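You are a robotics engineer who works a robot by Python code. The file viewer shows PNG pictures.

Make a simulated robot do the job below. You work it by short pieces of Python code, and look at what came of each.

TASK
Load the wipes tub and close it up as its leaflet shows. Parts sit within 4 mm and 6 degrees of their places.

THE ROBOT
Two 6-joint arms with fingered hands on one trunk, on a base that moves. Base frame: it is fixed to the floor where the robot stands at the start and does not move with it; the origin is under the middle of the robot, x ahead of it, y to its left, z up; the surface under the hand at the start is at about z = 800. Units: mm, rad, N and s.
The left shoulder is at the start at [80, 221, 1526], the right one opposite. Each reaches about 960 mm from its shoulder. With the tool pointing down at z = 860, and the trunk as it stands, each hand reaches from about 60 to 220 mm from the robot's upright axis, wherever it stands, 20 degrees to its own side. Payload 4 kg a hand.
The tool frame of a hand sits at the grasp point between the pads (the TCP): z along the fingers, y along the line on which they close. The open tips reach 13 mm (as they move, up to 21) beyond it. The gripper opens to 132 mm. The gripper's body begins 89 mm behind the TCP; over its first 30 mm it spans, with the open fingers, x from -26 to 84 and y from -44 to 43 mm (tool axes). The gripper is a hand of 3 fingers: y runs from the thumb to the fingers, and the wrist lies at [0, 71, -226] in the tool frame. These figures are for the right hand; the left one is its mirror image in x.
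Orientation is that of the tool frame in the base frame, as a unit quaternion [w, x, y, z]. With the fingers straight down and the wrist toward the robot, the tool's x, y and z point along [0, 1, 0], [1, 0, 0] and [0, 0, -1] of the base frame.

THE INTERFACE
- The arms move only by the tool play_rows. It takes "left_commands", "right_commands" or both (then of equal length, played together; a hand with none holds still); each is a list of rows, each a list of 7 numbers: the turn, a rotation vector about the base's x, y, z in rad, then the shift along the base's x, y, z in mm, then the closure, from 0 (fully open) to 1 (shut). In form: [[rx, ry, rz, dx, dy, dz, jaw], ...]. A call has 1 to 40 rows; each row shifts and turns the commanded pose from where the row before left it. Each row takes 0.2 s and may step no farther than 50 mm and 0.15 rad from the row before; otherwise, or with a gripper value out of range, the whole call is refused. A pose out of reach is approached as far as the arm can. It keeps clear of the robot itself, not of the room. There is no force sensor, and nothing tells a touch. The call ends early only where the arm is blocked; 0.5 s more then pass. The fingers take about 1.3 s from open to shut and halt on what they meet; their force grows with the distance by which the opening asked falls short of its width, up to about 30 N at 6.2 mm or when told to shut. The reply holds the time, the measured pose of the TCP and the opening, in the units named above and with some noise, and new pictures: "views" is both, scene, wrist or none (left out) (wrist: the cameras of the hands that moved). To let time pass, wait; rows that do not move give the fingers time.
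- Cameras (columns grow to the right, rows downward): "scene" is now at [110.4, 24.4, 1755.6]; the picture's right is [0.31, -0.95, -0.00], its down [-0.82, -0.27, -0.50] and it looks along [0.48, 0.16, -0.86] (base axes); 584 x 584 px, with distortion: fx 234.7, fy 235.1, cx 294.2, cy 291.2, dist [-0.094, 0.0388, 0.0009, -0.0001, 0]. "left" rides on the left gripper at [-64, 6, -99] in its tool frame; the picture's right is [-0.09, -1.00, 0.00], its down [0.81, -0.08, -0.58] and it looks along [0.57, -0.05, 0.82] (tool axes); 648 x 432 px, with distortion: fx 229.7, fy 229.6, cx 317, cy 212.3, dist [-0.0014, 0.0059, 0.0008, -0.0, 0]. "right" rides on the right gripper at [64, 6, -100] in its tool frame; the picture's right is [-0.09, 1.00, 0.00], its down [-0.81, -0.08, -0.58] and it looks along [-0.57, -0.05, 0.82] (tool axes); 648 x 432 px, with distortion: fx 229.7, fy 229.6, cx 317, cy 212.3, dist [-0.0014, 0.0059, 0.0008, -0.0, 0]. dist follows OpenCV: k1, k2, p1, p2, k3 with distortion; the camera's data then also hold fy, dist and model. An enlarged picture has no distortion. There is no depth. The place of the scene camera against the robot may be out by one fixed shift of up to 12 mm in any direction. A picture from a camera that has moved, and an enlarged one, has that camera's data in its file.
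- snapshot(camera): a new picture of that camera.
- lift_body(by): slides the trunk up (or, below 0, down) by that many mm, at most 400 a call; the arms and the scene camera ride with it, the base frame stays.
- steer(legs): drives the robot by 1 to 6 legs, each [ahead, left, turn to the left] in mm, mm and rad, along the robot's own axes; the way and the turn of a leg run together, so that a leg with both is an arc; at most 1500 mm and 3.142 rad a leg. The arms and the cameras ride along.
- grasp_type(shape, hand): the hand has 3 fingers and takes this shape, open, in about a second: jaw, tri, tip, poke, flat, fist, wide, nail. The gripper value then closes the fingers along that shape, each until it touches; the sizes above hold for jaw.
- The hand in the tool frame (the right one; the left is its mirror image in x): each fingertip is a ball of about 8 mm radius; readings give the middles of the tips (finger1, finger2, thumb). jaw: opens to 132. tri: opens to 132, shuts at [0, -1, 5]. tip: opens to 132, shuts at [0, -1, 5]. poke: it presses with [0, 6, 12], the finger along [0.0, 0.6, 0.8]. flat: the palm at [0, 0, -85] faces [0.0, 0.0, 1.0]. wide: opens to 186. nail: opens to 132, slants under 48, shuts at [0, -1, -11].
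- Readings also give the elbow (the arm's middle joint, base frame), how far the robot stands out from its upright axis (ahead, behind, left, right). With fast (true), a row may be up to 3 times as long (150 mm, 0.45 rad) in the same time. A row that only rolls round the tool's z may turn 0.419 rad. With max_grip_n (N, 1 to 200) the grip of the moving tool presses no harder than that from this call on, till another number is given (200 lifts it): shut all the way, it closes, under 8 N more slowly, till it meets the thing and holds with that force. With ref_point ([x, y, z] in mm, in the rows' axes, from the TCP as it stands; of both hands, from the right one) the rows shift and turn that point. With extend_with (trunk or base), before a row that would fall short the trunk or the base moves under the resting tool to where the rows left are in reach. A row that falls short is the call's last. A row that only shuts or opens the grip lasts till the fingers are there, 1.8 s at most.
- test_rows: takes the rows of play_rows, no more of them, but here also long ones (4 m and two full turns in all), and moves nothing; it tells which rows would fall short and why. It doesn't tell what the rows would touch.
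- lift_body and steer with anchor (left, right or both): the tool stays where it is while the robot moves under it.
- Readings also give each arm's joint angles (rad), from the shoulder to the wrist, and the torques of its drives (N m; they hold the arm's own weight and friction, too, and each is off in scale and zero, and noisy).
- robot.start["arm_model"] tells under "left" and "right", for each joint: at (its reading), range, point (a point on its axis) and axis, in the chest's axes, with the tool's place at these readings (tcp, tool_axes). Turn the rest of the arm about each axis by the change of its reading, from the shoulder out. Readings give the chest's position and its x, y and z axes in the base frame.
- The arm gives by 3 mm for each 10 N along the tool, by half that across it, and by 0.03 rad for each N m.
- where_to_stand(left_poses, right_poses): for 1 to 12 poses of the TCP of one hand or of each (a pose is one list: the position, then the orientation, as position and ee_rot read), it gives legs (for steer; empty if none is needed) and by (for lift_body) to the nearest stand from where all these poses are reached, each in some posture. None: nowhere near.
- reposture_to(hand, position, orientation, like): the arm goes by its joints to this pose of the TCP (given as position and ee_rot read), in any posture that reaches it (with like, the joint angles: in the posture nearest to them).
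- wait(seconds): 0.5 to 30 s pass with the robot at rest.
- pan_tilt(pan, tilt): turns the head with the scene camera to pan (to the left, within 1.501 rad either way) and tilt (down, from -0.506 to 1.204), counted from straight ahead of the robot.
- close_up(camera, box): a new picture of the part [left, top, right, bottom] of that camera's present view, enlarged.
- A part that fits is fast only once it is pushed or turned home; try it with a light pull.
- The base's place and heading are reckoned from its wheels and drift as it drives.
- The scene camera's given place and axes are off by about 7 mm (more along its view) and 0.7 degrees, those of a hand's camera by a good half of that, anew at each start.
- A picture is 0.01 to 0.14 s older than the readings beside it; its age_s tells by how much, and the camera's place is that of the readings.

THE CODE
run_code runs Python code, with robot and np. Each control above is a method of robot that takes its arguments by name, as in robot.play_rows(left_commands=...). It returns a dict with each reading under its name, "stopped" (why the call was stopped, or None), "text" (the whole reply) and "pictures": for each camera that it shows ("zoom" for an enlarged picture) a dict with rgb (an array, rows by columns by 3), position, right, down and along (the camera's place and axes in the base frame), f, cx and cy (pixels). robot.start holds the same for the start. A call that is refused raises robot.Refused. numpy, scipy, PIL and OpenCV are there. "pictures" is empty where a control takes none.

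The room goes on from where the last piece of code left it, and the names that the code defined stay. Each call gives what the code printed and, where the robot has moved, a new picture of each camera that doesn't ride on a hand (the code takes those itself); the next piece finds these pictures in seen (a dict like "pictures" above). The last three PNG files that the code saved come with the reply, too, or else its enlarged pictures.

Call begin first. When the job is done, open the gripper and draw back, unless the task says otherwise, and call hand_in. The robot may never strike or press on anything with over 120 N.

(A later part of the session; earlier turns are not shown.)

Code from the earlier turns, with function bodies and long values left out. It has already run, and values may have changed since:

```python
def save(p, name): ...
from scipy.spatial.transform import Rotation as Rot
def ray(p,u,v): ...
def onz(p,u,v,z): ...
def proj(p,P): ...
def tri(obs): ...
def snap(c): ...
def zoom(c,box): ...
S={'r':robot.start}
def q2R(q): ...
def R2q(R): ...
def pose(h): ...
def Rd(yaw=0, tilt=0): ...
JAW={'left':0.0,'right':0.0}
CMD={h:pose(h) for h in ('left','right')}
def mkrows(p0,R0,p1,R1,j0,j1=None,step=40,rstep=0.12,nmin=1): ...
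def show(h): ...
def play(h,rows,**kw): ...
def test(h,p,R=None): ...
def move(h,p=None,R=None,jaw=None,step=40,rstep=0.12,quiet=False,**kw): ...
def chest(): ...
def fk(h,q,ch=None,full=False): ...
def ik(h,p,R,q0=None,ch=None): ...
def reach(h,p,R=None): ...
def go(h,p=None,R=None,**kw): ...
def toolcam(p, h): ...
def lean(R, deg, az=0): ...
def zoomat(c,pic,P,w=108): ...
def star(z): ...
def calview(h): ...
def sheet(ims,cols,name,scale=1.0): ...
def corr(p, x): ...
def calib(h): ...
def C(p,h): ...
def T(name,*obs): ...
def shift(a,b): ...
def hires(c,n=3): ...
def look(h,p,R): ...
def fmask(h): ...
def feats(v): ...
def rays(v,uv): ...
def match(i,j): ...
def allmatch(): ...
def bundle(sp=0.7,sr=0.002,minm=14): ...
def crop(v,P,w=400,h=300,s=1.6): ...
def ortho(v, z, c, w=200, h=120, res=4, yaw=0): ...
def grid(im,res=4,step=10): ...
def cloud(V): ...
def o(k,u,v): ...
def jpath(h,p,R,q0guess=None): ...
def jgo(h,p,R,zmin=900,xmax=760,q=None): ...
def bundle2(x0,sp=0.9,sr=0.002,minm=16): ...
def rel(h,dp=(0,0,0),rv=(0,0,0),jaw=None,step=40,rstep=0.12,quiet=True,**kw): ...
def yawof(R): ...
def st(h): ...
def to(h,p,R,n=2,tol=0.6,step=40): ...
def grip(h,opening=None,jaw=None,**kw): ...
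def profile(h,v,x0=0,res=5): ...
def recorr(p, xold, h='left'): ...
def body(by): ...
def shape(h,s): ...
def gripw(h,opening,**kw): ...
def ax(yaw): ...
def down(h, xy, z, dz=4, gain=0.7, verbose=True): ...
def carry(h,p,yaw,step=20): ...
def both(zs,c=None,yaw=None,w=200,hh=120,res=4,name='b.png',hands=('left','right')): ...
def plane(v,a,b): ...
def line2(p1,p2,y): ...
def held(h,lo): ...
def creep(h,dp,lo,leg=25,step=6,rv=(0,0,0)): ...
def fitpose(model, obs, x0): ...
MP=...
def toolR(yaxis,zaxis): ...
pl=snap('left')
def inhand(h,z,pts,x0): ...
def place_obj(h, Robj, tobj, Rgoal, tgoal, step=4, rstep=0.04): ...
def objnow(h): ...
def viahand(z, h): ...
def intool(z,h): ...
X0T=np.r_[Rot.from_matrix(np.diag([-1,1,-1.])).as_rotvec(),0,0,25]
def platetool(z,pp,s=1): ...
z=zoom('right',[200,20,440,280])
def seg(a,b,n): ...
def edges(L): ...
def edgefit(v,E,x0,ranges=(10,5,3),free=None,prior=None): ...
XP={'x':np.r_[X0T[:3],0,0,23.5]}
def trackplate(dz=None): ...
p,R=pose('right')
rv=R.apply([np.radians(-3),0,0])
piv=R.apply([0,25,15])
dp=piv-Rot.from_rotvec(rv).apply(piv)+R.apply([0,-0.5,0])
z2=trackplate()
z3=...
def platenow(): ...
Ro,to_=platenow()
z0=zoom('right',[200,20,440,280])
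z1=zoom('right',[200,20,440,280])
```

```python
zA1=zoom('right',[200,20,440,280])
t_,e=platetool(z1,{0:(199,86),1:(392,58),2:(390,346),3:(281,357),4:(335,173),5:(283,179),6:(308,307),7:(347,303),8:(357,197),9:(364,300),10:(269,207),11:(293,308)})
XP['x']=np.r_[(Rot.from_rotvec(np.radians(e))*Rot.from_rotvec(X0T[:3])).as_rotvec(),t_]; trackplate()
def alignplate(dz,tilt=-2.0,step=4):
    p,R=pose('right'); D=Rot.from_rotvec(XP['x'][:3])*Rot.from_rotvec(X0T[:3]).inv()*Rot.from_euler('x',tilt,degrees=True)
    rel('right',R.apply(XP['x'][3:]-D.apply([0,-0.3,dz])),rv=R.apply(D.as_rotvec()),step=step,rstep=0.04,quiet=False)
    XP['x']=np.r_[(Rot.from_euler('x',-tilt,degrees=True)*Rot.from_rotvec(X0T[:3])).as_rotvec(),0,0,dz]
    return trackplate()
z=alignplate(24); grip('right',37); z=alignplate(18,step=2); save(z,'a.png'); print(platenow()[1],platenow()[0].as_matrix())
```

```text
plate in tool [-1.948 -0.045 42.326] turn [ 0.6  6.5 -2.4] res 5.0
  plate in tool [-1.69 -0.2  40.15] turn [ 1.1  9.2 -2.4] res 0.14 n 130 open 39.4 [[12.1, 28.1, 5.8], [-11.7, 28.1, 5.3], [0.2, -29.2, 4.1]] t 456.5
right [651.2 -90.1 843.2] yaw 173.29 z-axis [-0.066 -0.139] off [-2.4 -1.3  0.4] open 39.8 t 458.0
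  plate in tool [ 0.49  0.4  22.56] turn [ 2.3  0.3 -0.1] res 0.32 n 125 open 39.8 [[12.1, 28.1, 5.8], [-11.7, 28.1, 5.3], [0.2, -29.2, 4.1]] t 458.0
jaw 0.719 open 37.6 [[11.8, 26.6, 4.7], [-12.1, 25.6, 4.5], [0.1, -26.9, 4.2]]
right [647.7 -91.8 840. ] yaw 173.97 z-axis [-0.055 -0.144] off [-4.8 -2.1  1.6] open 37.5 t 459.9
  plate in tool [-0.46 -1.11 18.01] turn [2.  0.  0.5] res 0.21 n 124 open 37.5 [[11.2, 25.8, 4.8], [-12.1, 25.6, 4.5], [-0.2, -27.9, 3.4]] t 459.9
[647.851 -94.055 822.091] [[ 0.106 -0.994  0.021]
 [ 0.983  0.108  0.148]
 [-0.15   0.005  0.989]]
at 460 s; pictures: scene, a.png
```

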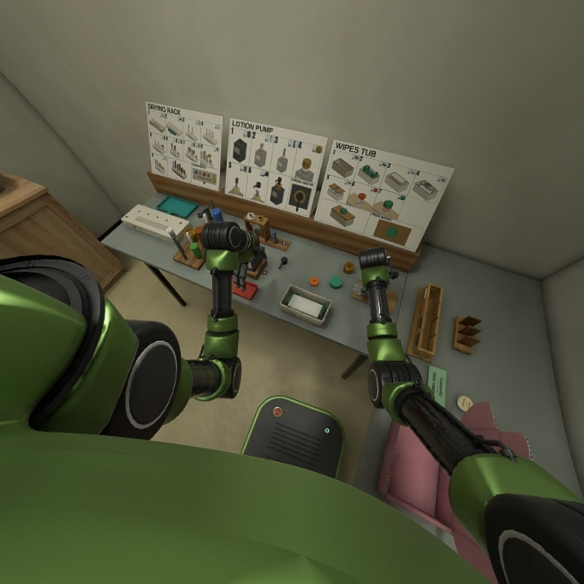

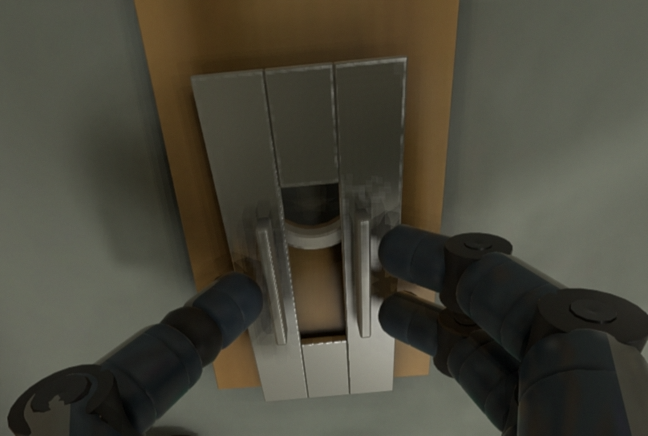

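```python
from PIL import Image
Image.fromarray(hires('left')['rgb']).save('l.png')
Image.fromarray(hires('right')['rgb']).save('r.png')
sc=snap('scene'); z=zoomat('scene',sc,np.array([[580,0,810.]]),w=160); Image.fromarray(z['rgb']).save('s.png')
print(MP)
```

```text
[[-60.  -28.    0. ]
 [-60.   28.    0. ]
 [ 60.   28.    0. ]
 [ 60.  -28.    0. ]
 [-30.    9.    0. ]
 [-30.   -9.    0. ]
 [ 30.   -9.    0. ]
 [ 30.    9.    0. ]
 [-22.   15.    9.5]
 [ 22.   15.    9.5]
 [-22.  -15.    9.5]
 [ 22.  -15.    9.5]]
at 460 s; pictures: l.png, r.png, s.png
```

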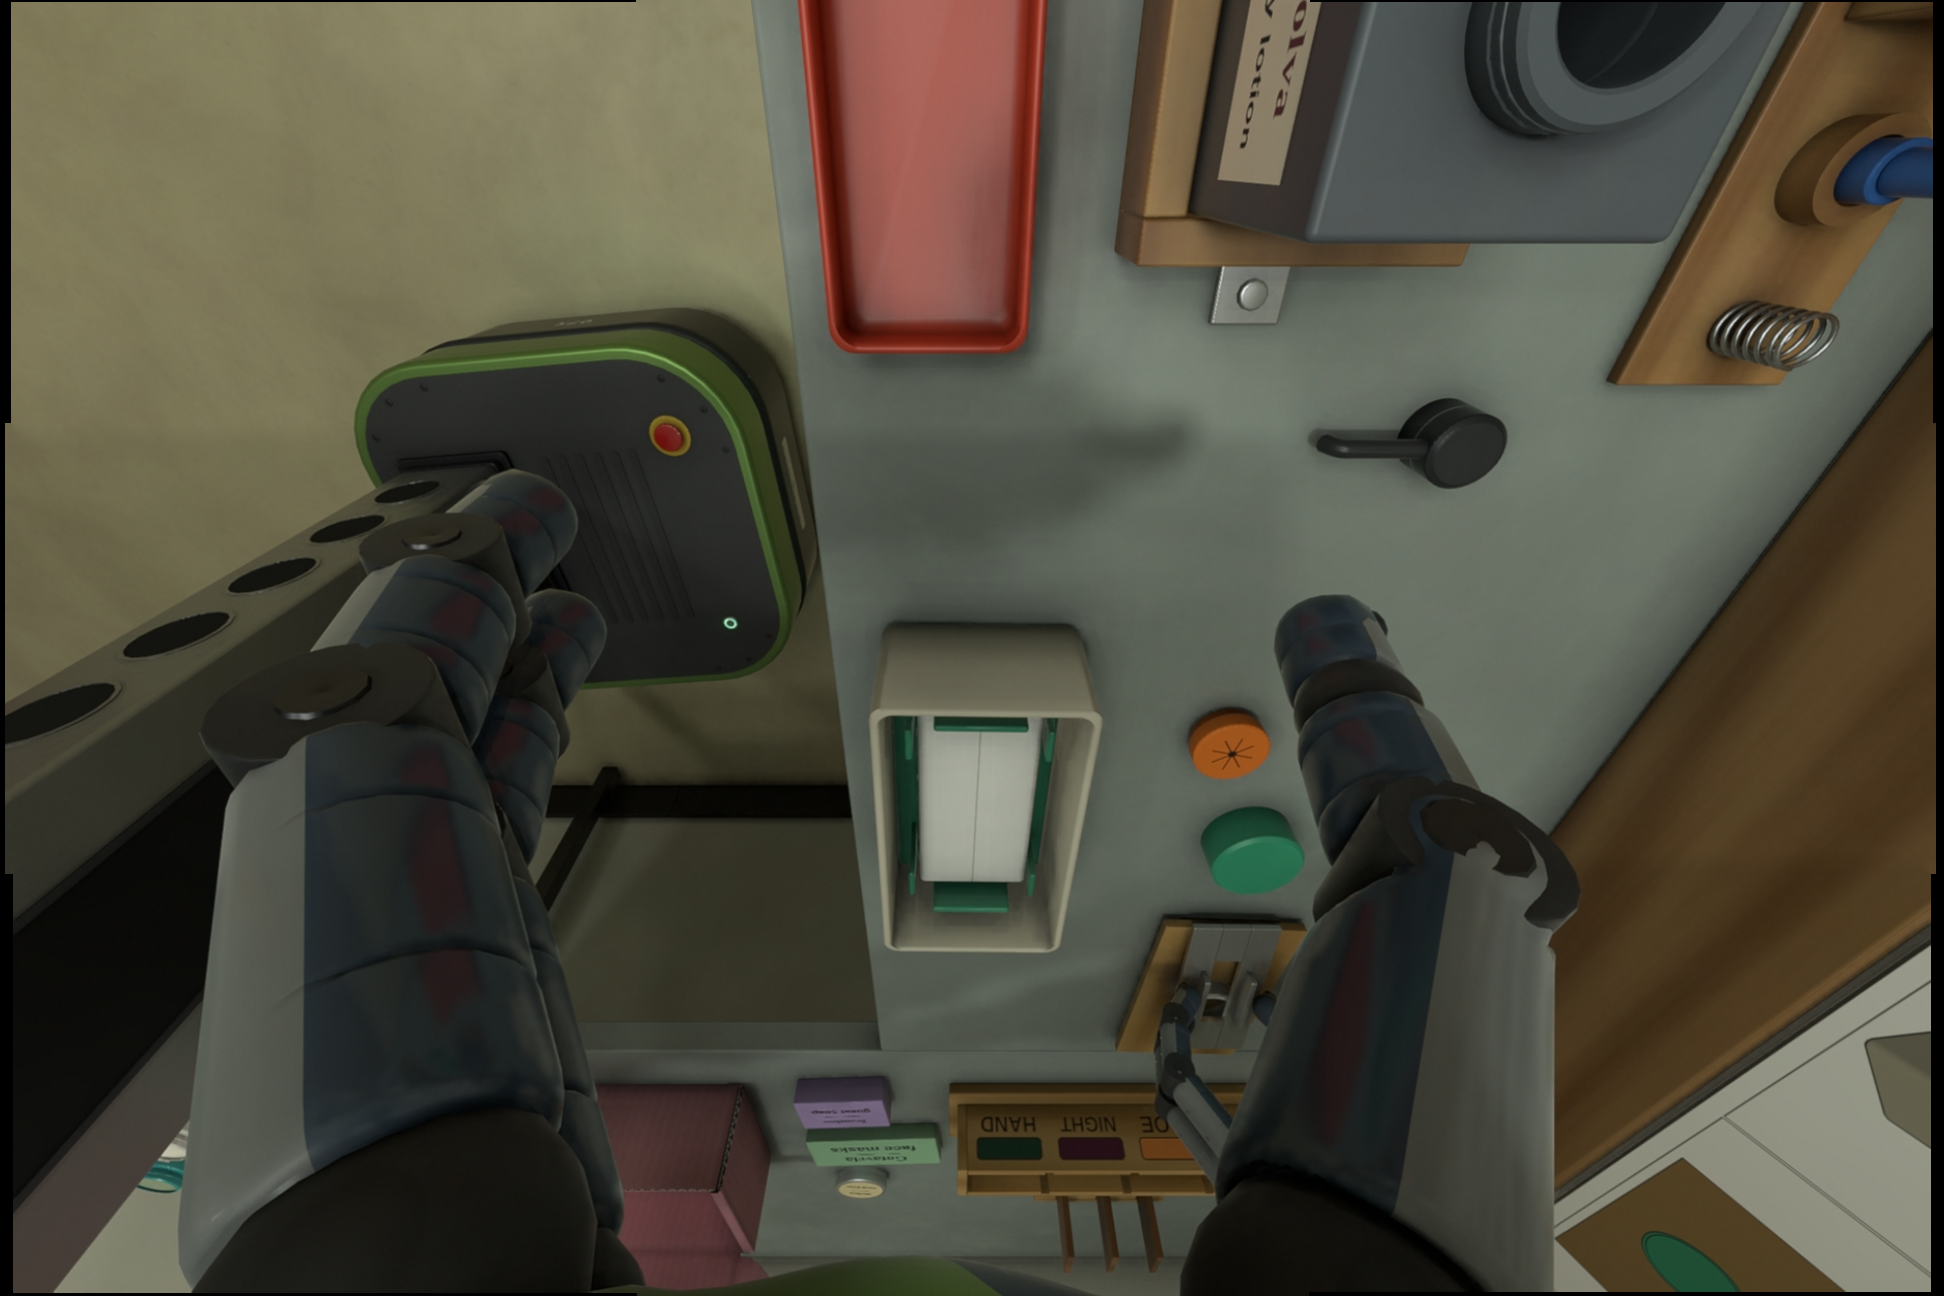

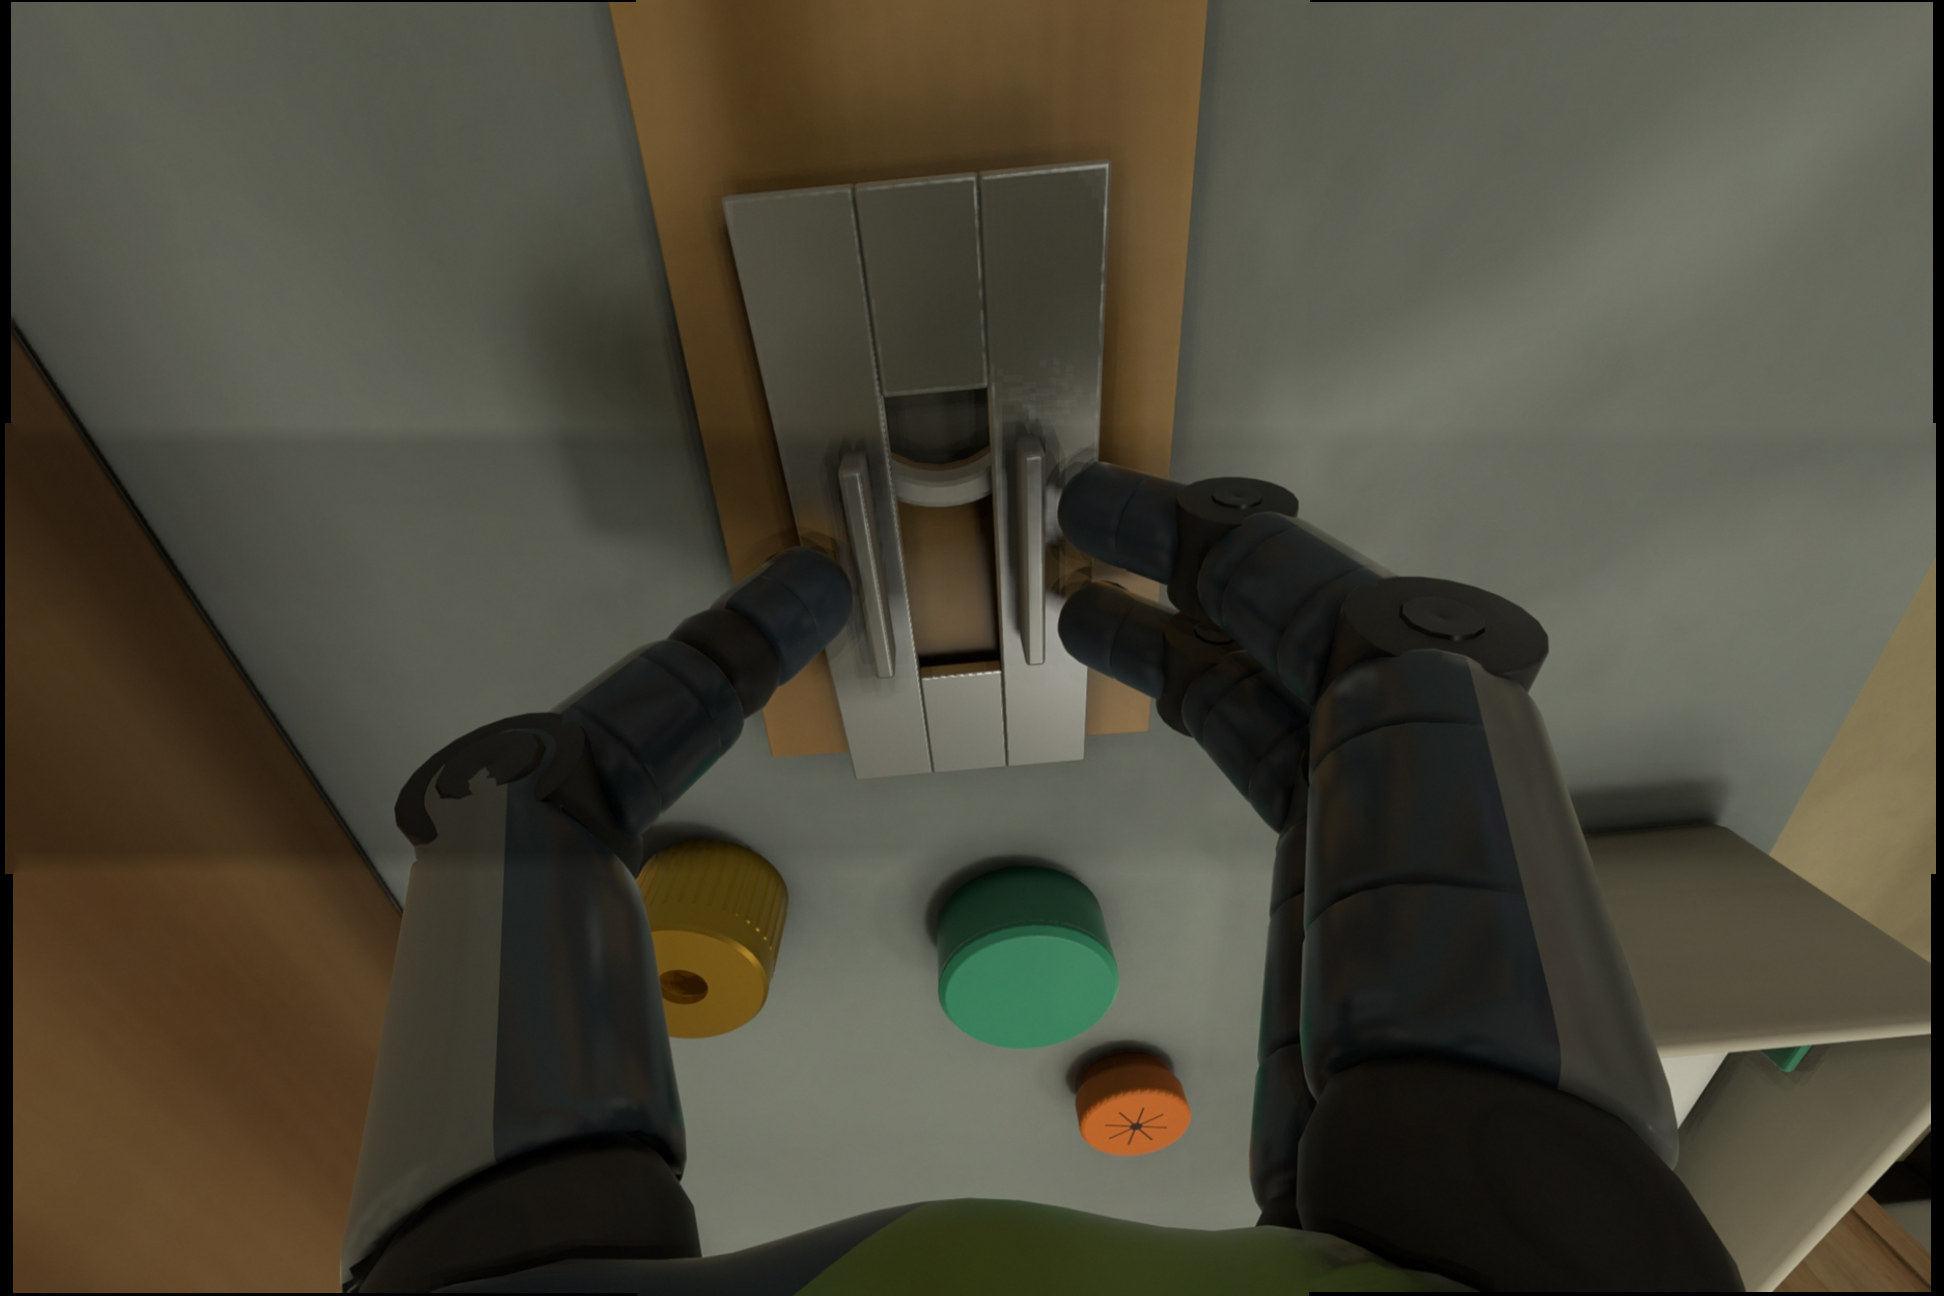

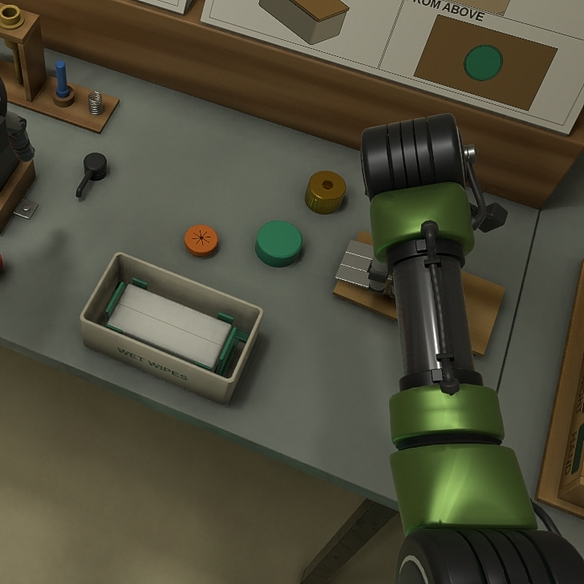

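```python
for y in (120,112,105,100,95,90,84):
    print(y, reach('right',[637.3,-123.5,836],Rd(y)))
print(robot.start['arm_model']['right'])
```

```text
120 True
112 True
105 True
100 True
95 True
90 True
84 True
{'at': [-0.02129, 1.03481, 0.0, 0.28379, 0.01518, -2.01463, 0.02286], 'range': [[-1.8675, 1.8675], [-1.15192, 2.16421], [0.0, 0.0], [0.03491, 2.56563], [-2.86234, 2.86234], [-2.00713, 2.00713], [-3.00197, 3.00197]], 'point': [[73.6, -220.9, 104.0], [74.0, -220.9, 0.4], [170.9, -218.9, -56.6], [416.3, -213.6, -157.1], [513.1, -211.6, -220.7], [738.5, -206.8, -277.9], [693.8, -206.8, -331.7]], 'axis': [[0.0039, 0.0001, -1.0], [0.0213, -0.9998, 0.0], [0.0, 0.0, 0.0], [0.0213, -0.9998, 0.0], [0.9692, 0.0206, -0.2456], [0.0176, -0.9997, -0.0147], [-0.6382, 0.0001, -0.7699]], 'slides': [False, False, False, False, False, False, False], 'tcp': [669.1, -206.7, -503.9], 'tool_axes': [[0.0, 1.0, 0.0001], [1.0, 0.0, 0.006], [0.006, 0.0001, -1.0]]}
at 460 s; pictures: scene
```

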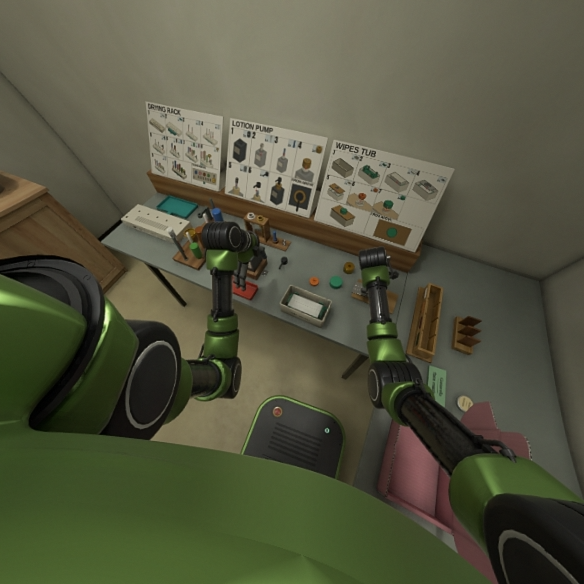

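```python
def testpath(h,L):
    p0,R0=CMD[h]; rows=[]
    for p,R in L:
        p=np.array(p,float); rows.append(list((R*R0.inv()).as_rotvec())+list(p-p0)+[JAW[h]]); p0,R0=p,R
    t=robot.test_rows(**{h+'_commands':rows}); print(t['text'])
testpath('right',[([637,-123,830],Rd(174)),([637,-123,890],Rd(174)),([560,0,890],Rd(130)),([498,119,890],Rd(84.3)),([498,119,850],Rd(84.3))])
for P_,y in [([498,119,863],84.3),([498,119,863],174),([637,-123,830],84),([637,-123,830],174),([637,-123,815],82.5)]:
    print(ik('right',np.array(P_,float),Rd(y),q0=[0,.4,0,1.3,-.3,-1.2,-1.5]))
```

```text
right hand would fall short: row 4, 5 (row 4: joint 5 at its end (1 is at the shoulder); short by 74.0 mm and 0.436 rad; the last pose is in reach with the trunk moved by 100.0 mm; with extend_with the robot looks for a place from which the rows are in reach)
right fingertips at the last pose, as now bent (base frame): [[484.0, 146.0, 846.0], [508.0, 144.0, 846.0], [490.0, 91.0, 847.0]]
(array([-0.761,  0.873,  0.   ,  0.519, -0.483, -2.007, -0.81 ]), 39.09009770022555)
(array([-0.783,  0.319,  0.   ,  1.535, -0.53 , -1.396, -2.284]), 1.9742350317315248e-13)
(array([-0.289,  0.618,  0.   ,  0.962, -0.66 , -1.829, -1.27 ]), 5.420896266002959e-12)
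(array([-0.213,  0.327,  0.   ,  1.427, -0.227, -1.093, -2.789]), 2.31335954426011e-13)
(array([-0.288,  0.633,  0.   ,  0.893, -0.647, -1.8  , -1.215]), 3.5069441194233e-13)
at 460 s; pictures: scene
```

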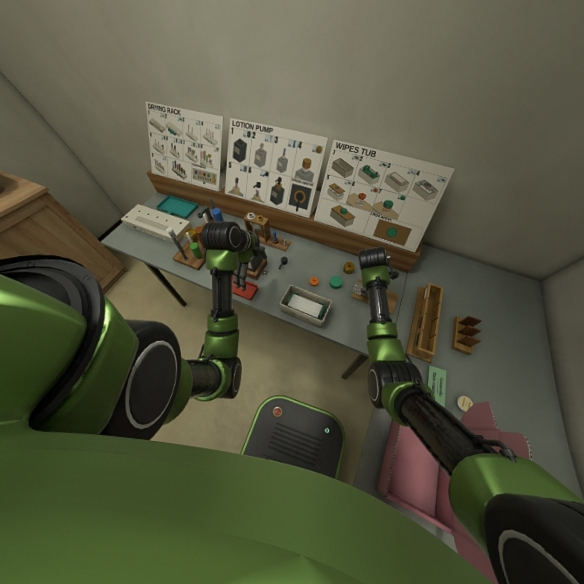

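```python
ch0=chest()
print(ch0)
for dz in (0,40,70,100,130,160):
    ch=(ch0[0]+np.array([0,0,dz]),)+tuple(ch0[1:])
    print('dz',dz)
    for P_,y,q0 in [([498,119,885],84.3,[-.7,.6,0,.8,-.5,-1.8,-.8]),([498,119,860],84.3,[-.7,.6,0,.8,-.5,-1.8,-.8]),([637,-123,820],174,[0,.4,0,1.3,-.3,-1.2,-2.7]),([637,-123,820],345,[0,.6,0,.8,0,-1.8,.3]),([637,-123,820],84,[0,.6,0,.8,-.5,-1.8,-1.2])]:
        q,e=ik('right',np.array(P_,float),Rd(y),q0=q0,ch=ch); print('  ',P_,y,q,round(e,1))
```

```text
(array([   3.9,    0.2, 1372.7]), array([[ 1.   ,  0.   ,  0.003],
       [ 0.   ,  1.   ,  0.001],
       [-0.003, -0.001,  1.   ]]))
dz 0
   [498, 119, 885] 84.3 [-0.765  1.025  0.     0.277 -0.468 -2.007 -0.76 ] 47.3
   [498, 119, 860] 84.3 [-0.76   0.84   0.     0.575 -0.487 -2.007 -0.822] 37.6
   [637, -123, 820] 174 [-0.213  0.325  0.     1.4   -0.231 -1.065 -2.781] 0.0
   [637, -123, 820] 345 [-0.126  0.848  0.     0.51   0.272 -2.007  0.421] 0.6
   [637, -123, 820] 84 [-0.289  0.623  0.     0.925 -0.655 -1.803 -1.249] 0.0
dz 40
   [498, 119, 885] 84.3 [-0.758  0.704  0.     0.802 -0.497 -2.007 -0.855] 28.4
   [498, 119, 860] 84.3 [-0.763  0.66   0.     0.839 -0.486 -2.007 -0.821] 11.8
   [637, -123, 820] 174 [-0.213  0.327  0.     1.281 -0.248 -0.951 -2.748] 0.0
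   [637, -123, 820] 345 [-0.127  0.94   0.     0.211  0.252 -1.78   0.36 ] 6.8
   [637, -123, 820] 84 [-0.289  0.66   0.     0.741 -0.64  -1.686 -1.159] 0.0
dz 70
   [498, 119, 885] 84.3 [-0.763  0.654  0.     0.841 -0.483 -2.007 -0.813] 8.4
   [498, 119, 860] 84.3 [-0.766  0.653  0.     0.784 -0.467 -1.964 -0.77 ] 0.0
   [637, -123, 820] 174 [-0.213  0.338  0.     1.177 -0.267 -0.862 -2.718] 0.0
   [637, -123, 820] 345 [-0.127  0.901  0.     0.211  0.25  -1.705  0.346] 17.2
   [637, -123, 820] 84 [-0.289  0.727  0.     0.525 -0.635 -1.566 -1.07 ] 0.0
dz 100
   [498, 119, 885] 84.3 [-0.766  0.659  0.     0.758 -0.463 -1.947 -0.76 ] 0.0
   [498, 119, 860] 84.3 [-0.766  0.706  0.     0.597 -0.446 -1.844 -0.707] 0.0
   [637, -123, 820] 174 [-0.213  0.359  0.     1.056 -0.293 -0.766 -2.68 ] 0.0
   [637, -123, 820] 345 [-0.128  0.863  0.     0.211  0.248 -1.627  0.332] 28.4
   [637, -123, 820] 84 [-0.288  0.84   0.     0.211 -0.646 -1.384 -0.944] 5.8
dz 130
   [498, 119, 885] 84.3 [-0.766  0.72   0.     0.555 -0.443 -1.819 -0.695] 0.0
   [498, 119, 860] 84.3 [-0.766  0.854  0.     0.211 -0.429 -1.62  -0.603] 2.4
   [637, -123, 820] 174 [-0.213  0.395  0.     0.909 -0.333 -0.66  -2.628] 0.0
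   [637, -123, 820] 345 [-0.129  0.824  0.     0.211  0.247 -1.548  0.318] 40.5
   [637, -123, 820] 84 [-0.285  0.8    0.     0.211 -0.654 -1.309 -0.907] 18.6
dz 160
   [498, 119, 885] 84.3 [-0.765  0.848  0.     0.211 -0.429 -1.607 -0.599] 4.3
   [498, 119, 860] 84.3 [-0.764  0.815  0.     0.211 -0.429 -1.541 -0.579] 14.5
   [637, -123, 820] 174 [-0.213  0.456  0.     0.716 -0.403 -0.536 -2.543] 0.0
   [637, -123, 820] 345 [-0.131  0.786  0.     0.211  0.247 -1.469  0.305] 53.5
   [637, -123, 820] 84 [-0.281  0.761  0.     0.211 -0.665 -1.233 -0.87 ] 32.4
at 460 s; pictures: none, as the robot has not moved
```

```python
z=trackplate()
z=alignplate(14.5,tilt=-2.0,step=2)
print(platenow()[1], platenow()[0].as_matrix().round(3))
save(z,'z.png')
```

```text
plate in tool [-0.49 -1.12 18.03] turn [1.9 0.1 0.4] res 0.09 n 125 open 37.5 [[11.2, 25.8, 4.8], [-12.1, 25.6, 4.5], [-0.2, -27.9, 3.4]] t 459.9
right [648.2 -91.3 836.3] yaw 173.33 z-axis [-0.055 -0.145] off [-4.9 -1.5  1.5] open 37.5 t 460.7
  plate in tool [-0.05 -0.22 15.23] turn [ 1.6 -0.1 -0.2] res 0.13 n 125 open 37.5 [[11.2, 25.8, 4.8], [-12.1, 25.6, 4.5], [-0.2, -27.9, 3.4]] t 460.7
[647.586 -93.486 821.243] [[ 0.106 -0.994  0.027]
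 [ 0.983  0.109  0.147]
 [-0.149  0.01   0.989]]
at 461 s; pictures: scene, z.png
```

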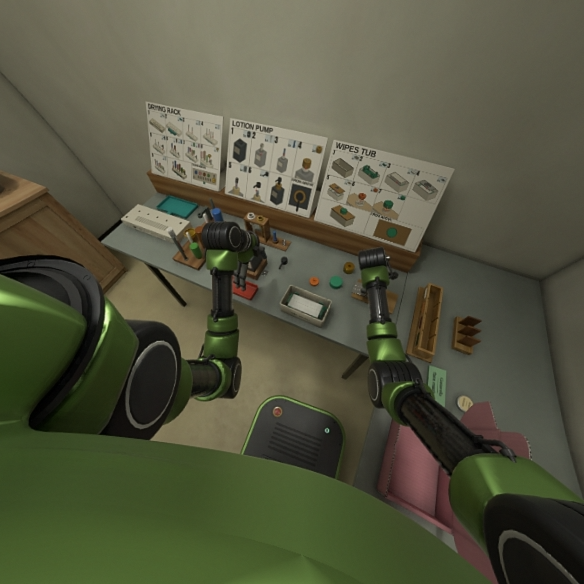

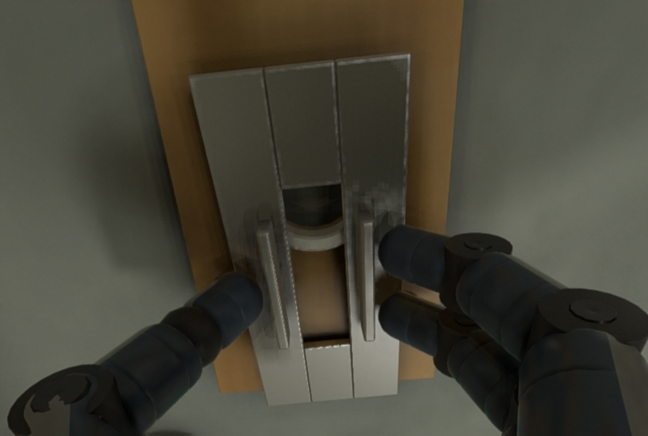

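```python
rel('right',pose('right')[1].apply([0,0,0.7]),step=1)
grip('right',jaw=1.0,max_grip_n=7)
z=trackplate(); st('right'); save(z,'z.png'); print(platenow()[1], platenow()[0].as_matrix().round(3))
```

```text
jaw 1.000 open 34.2 [[11.4, 23.7, 4.5], [-12.3, 24.2, 4.4], [-0.3, -26.3, 3.9]]
  plate in tool [ 0.59 -0.08 14.9 ] turn [ 1.7  0.  -0.2] res 0.21 n 131 open 34.2 [[11.4, 23.7, 4.5], [-12.3, 24.2, 4.4], [-0.3, -26.3, 3.9]] t 462.0
right [648.8 -91.9 835.9] yaw 173.33 z-axis [-0.055 -0.145] off [-4.3 -2.   1.8] open 34.2 t 462.0
[647.995 -94.654 821.262] [[ 0.105 -0.994  0.026]
 [ 0.983  0.108  0.149]
 [-0.151  0.01   0.988]]
at 462 s; pictures: scene, z.png
```

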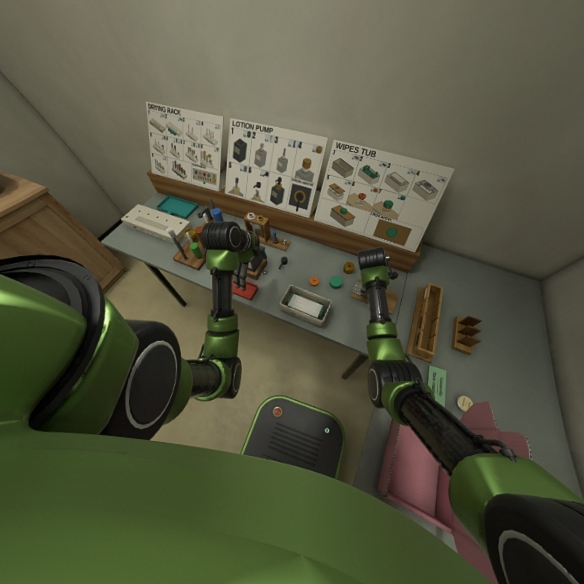

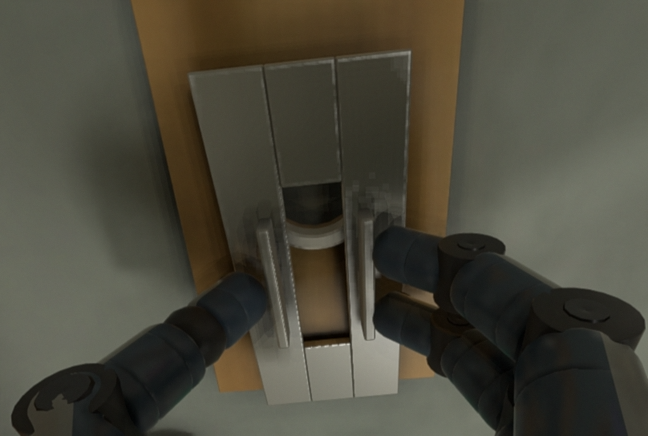

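```python
def seqmove(h,L):
    # L: list of (p,R,nrows) commanded poses, played in one call
    p0,R0=CMD[h]; rows=[]
    for p,R,n in L:
        p=np.array(p,float); rv=(R*R0.inv()).as_rotvec()/n; dp=(p-p0)/n
        rows+=[list(rv)+list(dp)+[JAW[h]]]*n; p0,R0=p,R
    ok=play(h,rows)
    if ok: CMD[h]=(p0,R0)
    else: raise RuntimeError('stopped')
def cmd_for(h,Robj,tobj,Rgoal,tgoal):
    p,R=pose(h); D=Rgoal*Robj.inv(); pn=np.array(tgoal)+D.apply(p-tobj)
    return CMD[h][0]+pn-p, D*CMD[h][1]
Rp,tp=platenow()
Rg=Rot.from_euler('z',84,degrees=True)
a=cmd_for('right',Rp,tp,Rg,[tp[0],tp[1],826.5])
b=cmd_for('right',Rp,tp,Rg,[637.3,-123.5,826.5])
c=cmd_for('right',Rp,tp,Rg,[637.3,-123.5,823.0])
seqmove('right',[(a[0],a[1],3),(b[0],b[1],3),(c[0],c[1],1)])
st('right'); z=trackplate(); save(z,'z.png'); print(platenow()[1], platenow()[0].as_matrix().round(3))
pl=snap('left'); save(zoomat('left',pl,np.array([[637,-123,820.]]),w=70),'l.png')
```

```text
right [ 637.4 -121.   841.6] yaw 173.84 z-axis [-0.031  0.007] off [-4.6 -0.   5.5] open 31.1 t 463.8
  plate in tool [-0.63 -1.18 19.26] turn [ 1.7 -0.3  0.2] res 0.23 n 124 open 31.1 [[11.9, 21.8, 5.0], [-11.5, 22.4, 3.9], [0.3, -23.9, 4.5]] t 463.8
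[ 638.043 -120.361  822.311] [[ 0.11  -0.994  0.   ]
 [ 0.994  0.11  -0.009]
 [ 0.009  0.001  1.   ]]
at 464 s; pictures: scene, z.png, l.png
```

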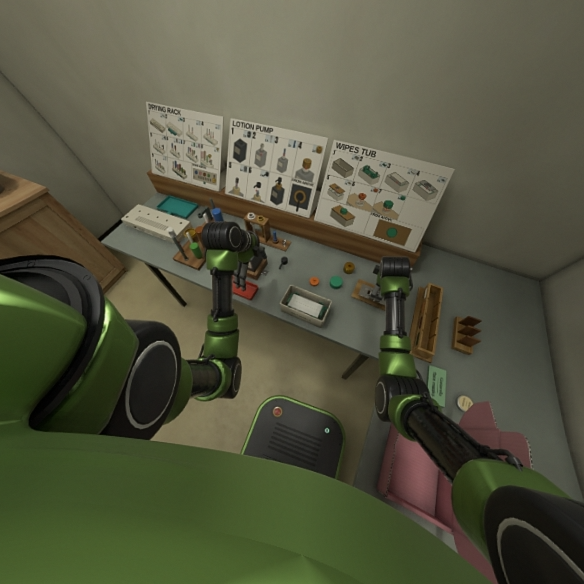

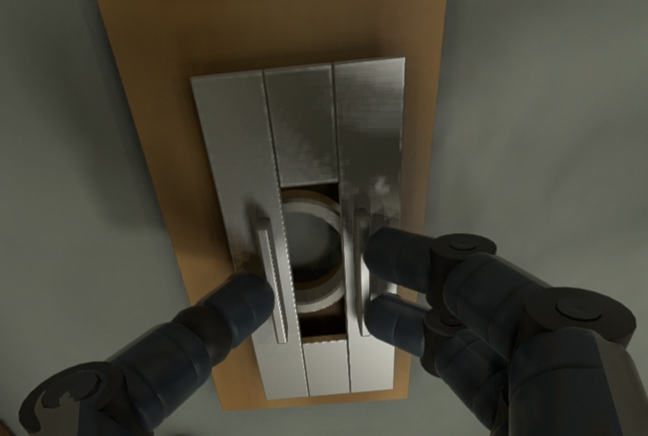

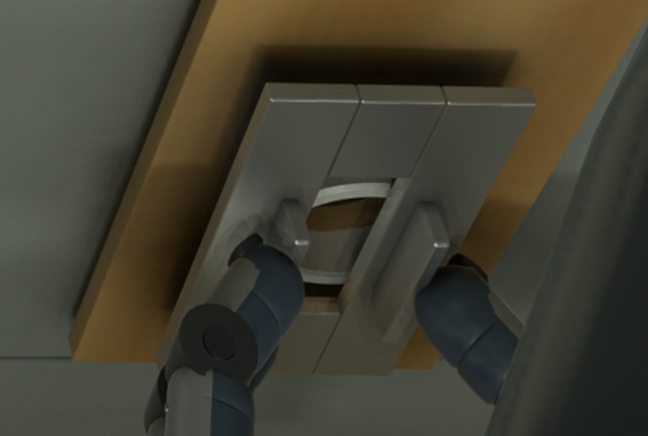

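```python
zr=viahand(zoom('right',[180,0,460,300]),'right')
zl=C(zoomat('left',pl,np.array([[637,-123,820.]]),w=100),'left')
c0=(637.3,-123)
sheet([grid(ortho(v,z_,c0,200,120,4,82.5),4) for v in (zr,zl) for z_ in (822.3,819.3,811.3)],3,'b.png',0.8)
```

```text
at 464 s; pictures: b.png
```

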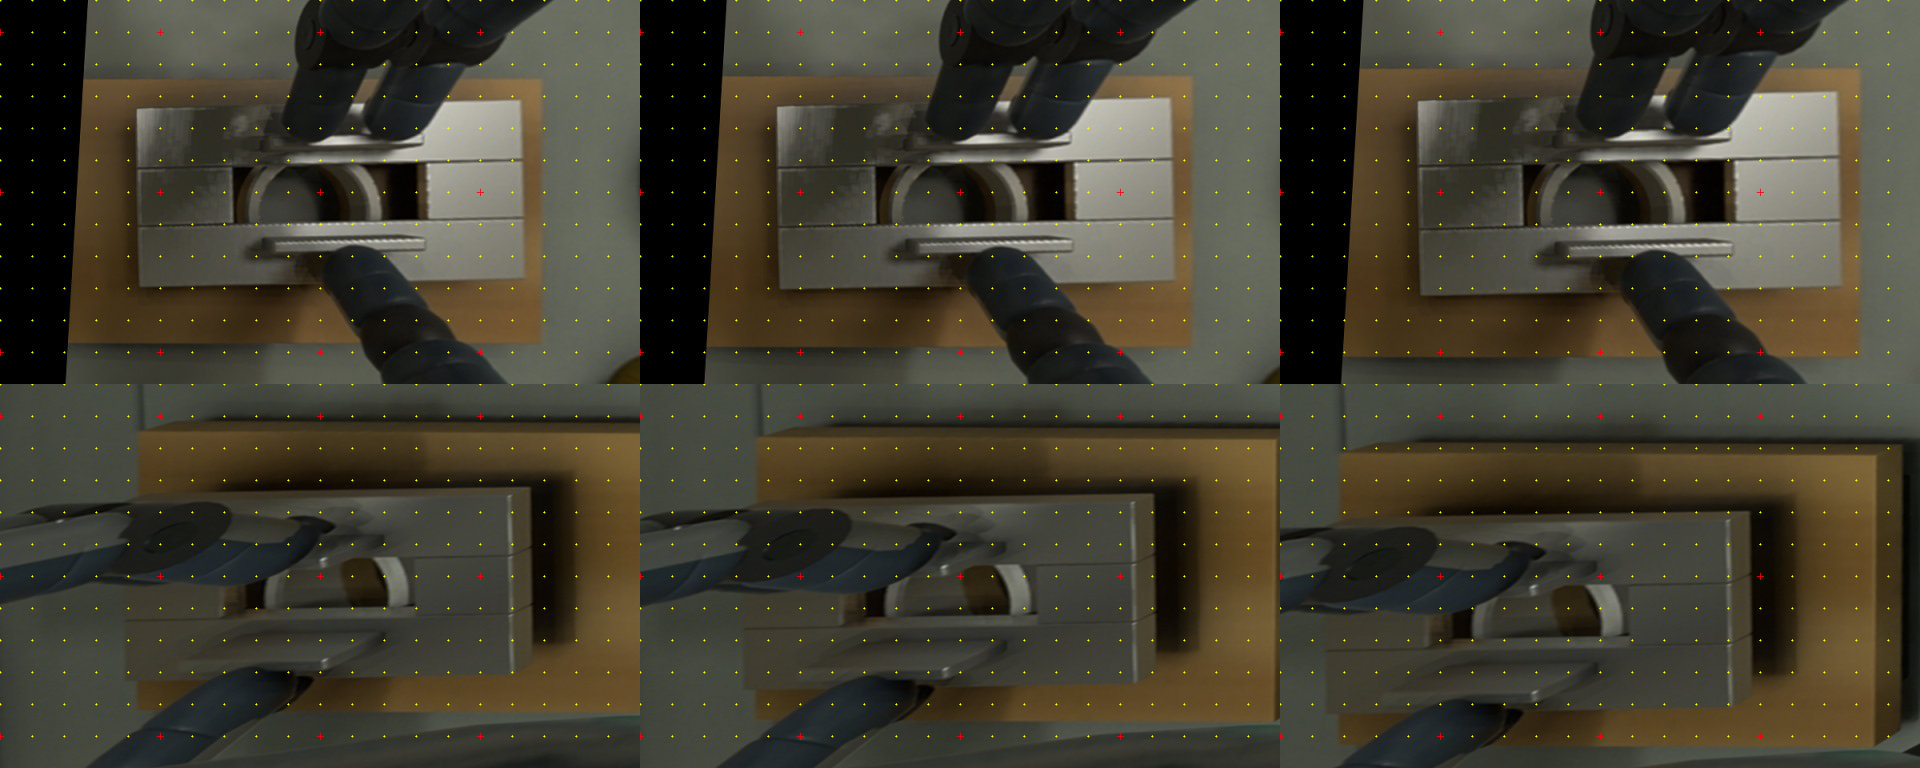

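```python
grip('right',38.5)
trackplate()
z=alignplate(15.0,tilt=-1.5,step=2)
print(platenow()[1])
save(z,'z.png')
```

```text
jaw 0.708 open 37.2 [[11.8, 26.1, 5.3], [-12.6, 24.7, 5.3], [0.2, -26.5, 3.3]]
  plate in tool [-2.2  -1.18 15.8 ] turn [ 1.3 -0.2  0.2] res 0.29 n 121 open 37.2 [[11.8, 26.1, 5.3], [-12.6, 24.7, 5.3], [0.2, -26.5, 3.3]] t 464.9
right [ 639.4 -120.2  838.7] yaw 173.68 z-axis [-0.032  0.009] off [-3.7 -1.3  3.4] open 39.7 t 466.0
  plate in tool [-0.82  0.35 14.6 ] turn [ 1.7 -0.1  0.1] res 0.11 n 119 open 39.7 [[11.8, 26.1, 5.3], [-11.9, 26.4, 4.8], [-0.6, -28.9, 3.7]] t 466.0
[ 638.669 -119.221  824.119]
at 466 s; pictures: scene, z.png
```

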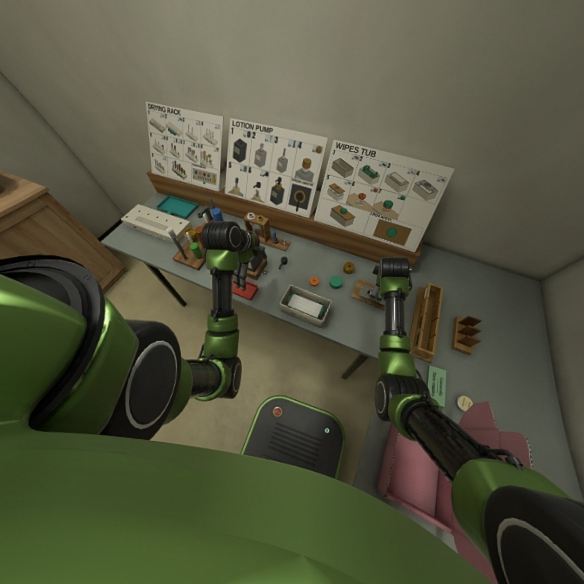

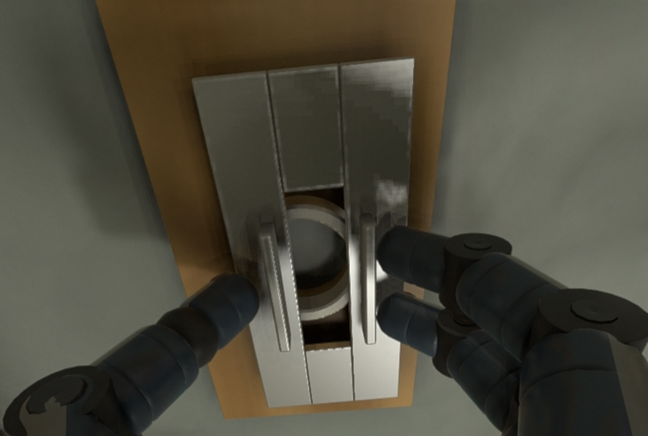

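```python
grip('right',jaw=1.0,max_grip_n=5)
trackplate(); st('right')
def turnplate(yaw,xy,dz=0.0,n=5):
    Rp,tp=platenow(); y0=np.degrees(np.arctan2(*Rp.apply([1,0,0])[[1,0]]))
    Rg=Rot.from_euler('z',yaw-y0,degrees=True)*Rp
    a=cmd_for('right',Rp,tp,Rg,[xy[0],xy[1],tp[2]+dz]); assert reach('right',*a)
    seqmove('right',[(a[0],a[1],n)]); st('right'); z=trackplate(); Rp,tp=platenow(); print('plate',tp,np.degrees(np.arctan2(*Rp.apply([1,0,0])[[1,0]])).round(1),Rp.apply([0,0,1]).round(3)); return z
z=turnplate(54,(642,-123),dz=0.3)
save(z,'z.png'); save(zoomat('left',pl,np.array([[640,-123,820.]]),w=90),'l.png')
```

```text
jaw 1.000 open 32.5 [[11.9, 24.7, 5.0], [-11.6, 24.6, 5.1], [0.1, -24.6, 3.5]]
  plate in tool [ 0.01  0.86 15.67] turn [ 1.4 -0.   0. ] res 0.23 n 121 open 32.5 [[11.9, 24.7, 5.0], [-11.6, 24.6, 5.1], [0.1, -24.6, 3.5]] t 466.9
right [ 639.3 -120.   838.9] yaw 173.60 z-axis [-0.032  0.012] off [-3.8 -1.1  3.6] open 32.5 t 466.9
right [ 642.2 -123.7  838.4] yaw 144.17 z-axis [-0.018  0.027] off [-4.7 -0.9  2.8] open 32.2 t 468.4
  plate in tool [-1.02  0.3  16.54] turn [ 1.2 -0.3 -1.2] res 0.20 n 116 open 32.2 [[11.6, 24.0, 4.9], [-11.7, 23.7, 5.2], [0.1, -24.6, 3.5]] t 468.4
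plate [ 642.25  -122.257  821.886] 55.4 [-0.001 -0.019  1.   ]
at 468 s; pictures: scene, z.png, l.png
```

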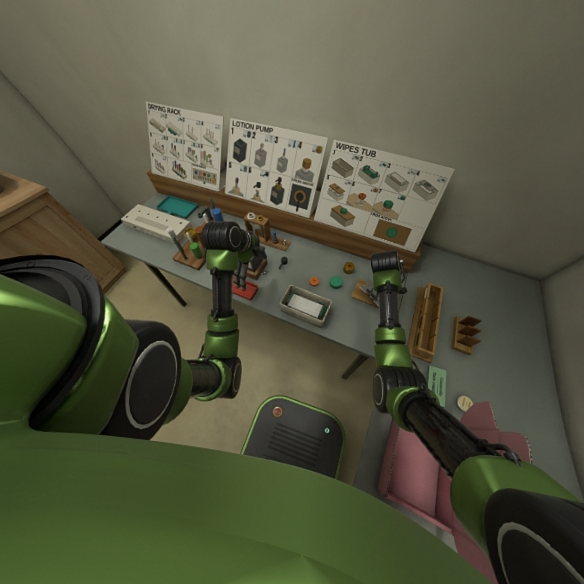

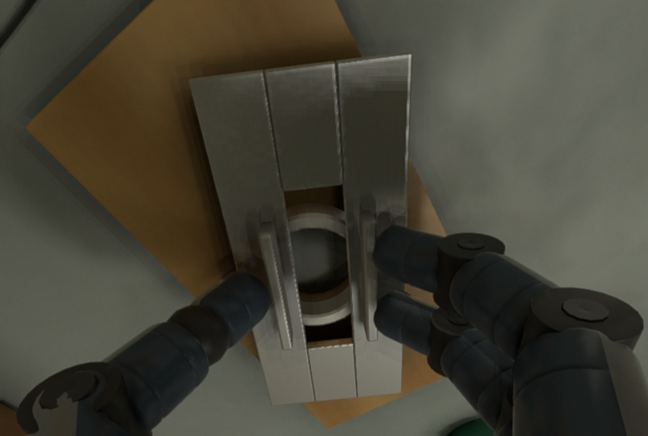

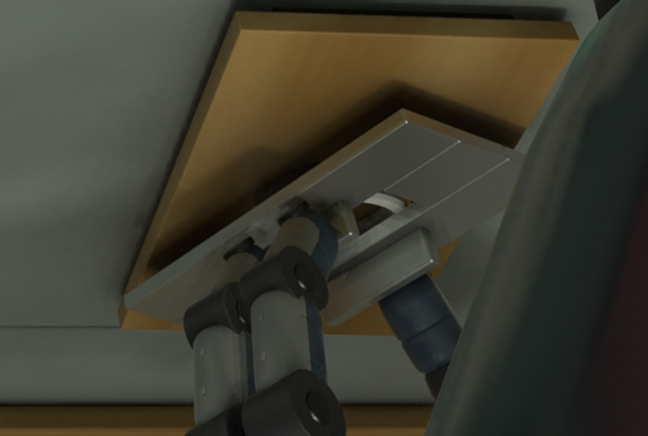

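```python
z=turnplate(24,(643.5,-123.5),dz=0.0)
assert S['r']['right_opening']>27 and XP['x'][5]<19
z=turnplate(-6,(644,-123.5),dz=0.0)
save(z,'z.png'); save(zoomat('left',pl,np.array([[640,-123,820.]]),w=90),'l.png')
```

```text
right [ 642.8 -124.3  839.2] yaw 112.63 z-axis [-0.004  0.03 ] off [-4.6 -0.5  3.6] open 32.2 t 470.0
  plate in tool [-1.    0.62 15.97] turn [ 2.5  0.1 -1. ] res 0.06 n 114 open 32.2 [[11.6, 24.0, 4.9], [-11.7, 23.7, 5.2], [0.1, -24.6, 3.5]] t 470.0
plate [ 643.423 -122.864  823.264] 23.6 [-0.011  0.011  1.   ]
right [ 643.  -124.4  838.2] yaw 83.01 z-axis [0.012 0.027] off [-4.4 -0.4  2.6] open 32.3 t 471.4
  plate in tool [-0.99  0.55 15.97] turn [ 2.  -0.1 -1.1] res 0.07 n 126 open 32.3 [[11.6, 24.0, 4.9], [-11.7, 23.7, 5.2], [0.1, -24.6, 3.5]] t 471.4
plate [ 644.24  -123.54   822.262] -5.9 [-0.01   0.008  1.   ]
at 471 s; pictures: scene, z.png, l.png
```

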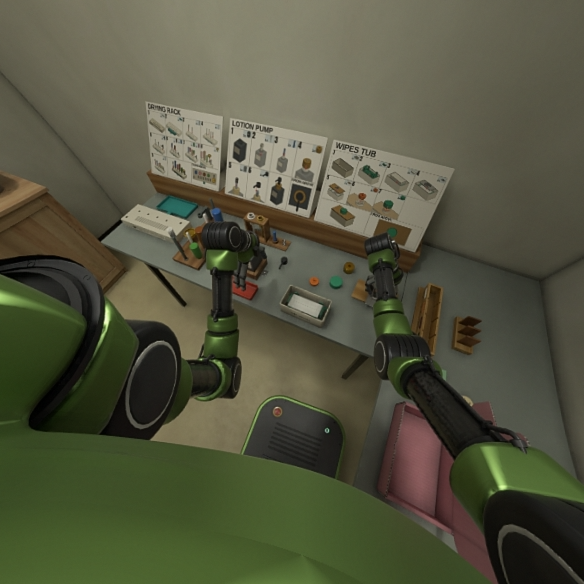

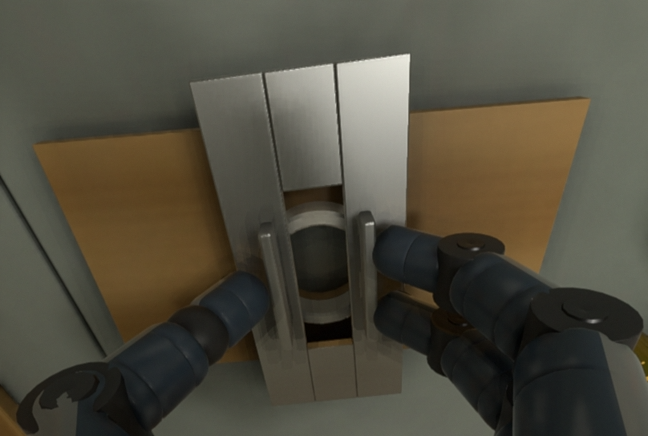

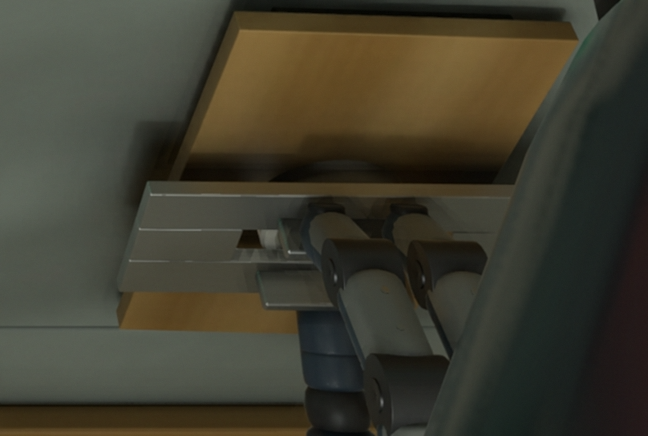

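```python
rel('right',[0,0,1.0],step=1)
grip('right',39)
rel('right',[0,0,10],step=5); z=trackplate(dz=25); print(platenow()[1])
PLW=platenow()
rel('right',[0,0,22],step=10)
go('right',CMD['right'][0],Rd(174),jaw=0.0,rstep=0.12); st('right')
save(hires('right'),'r.png'); save(zoomat('left',pl,np.array([[640,-123,820.]]),w=110),'l.png')
```

```text
jaw 0.704 open 39.9 [[13.0, 26.9, 5.1], [-12.0, 26.7, 4.7], [-0.4, -28.7, 3.5]]
  plate in tool [-1.34 -0.13 25.33] turn [ 2.4 -0.3 -0.9] res 0.12 n 119 open 40.0 [[12.9, 27.7, 4.4], [-12.3, 28.3, 6.3], [-0.4, -28.7, 3.5]] t 473.8
[ 643.663 -122.443  823.088]
right pos [ 643.5 -124.1  870.5] err [-3.853 -0.114  1.871] rerr [-0.  -0.2 -0.2] open 132.1 t 478.2 stopped None
right [ 643.5 -124.1  870.5] yaw 173.84 z-axis [ 0.003 -0.   ] off [-3.9 -0.1  1.9] open 132.1 t 478.2
at 478 s; pictures: scene, r.png, l.png
```

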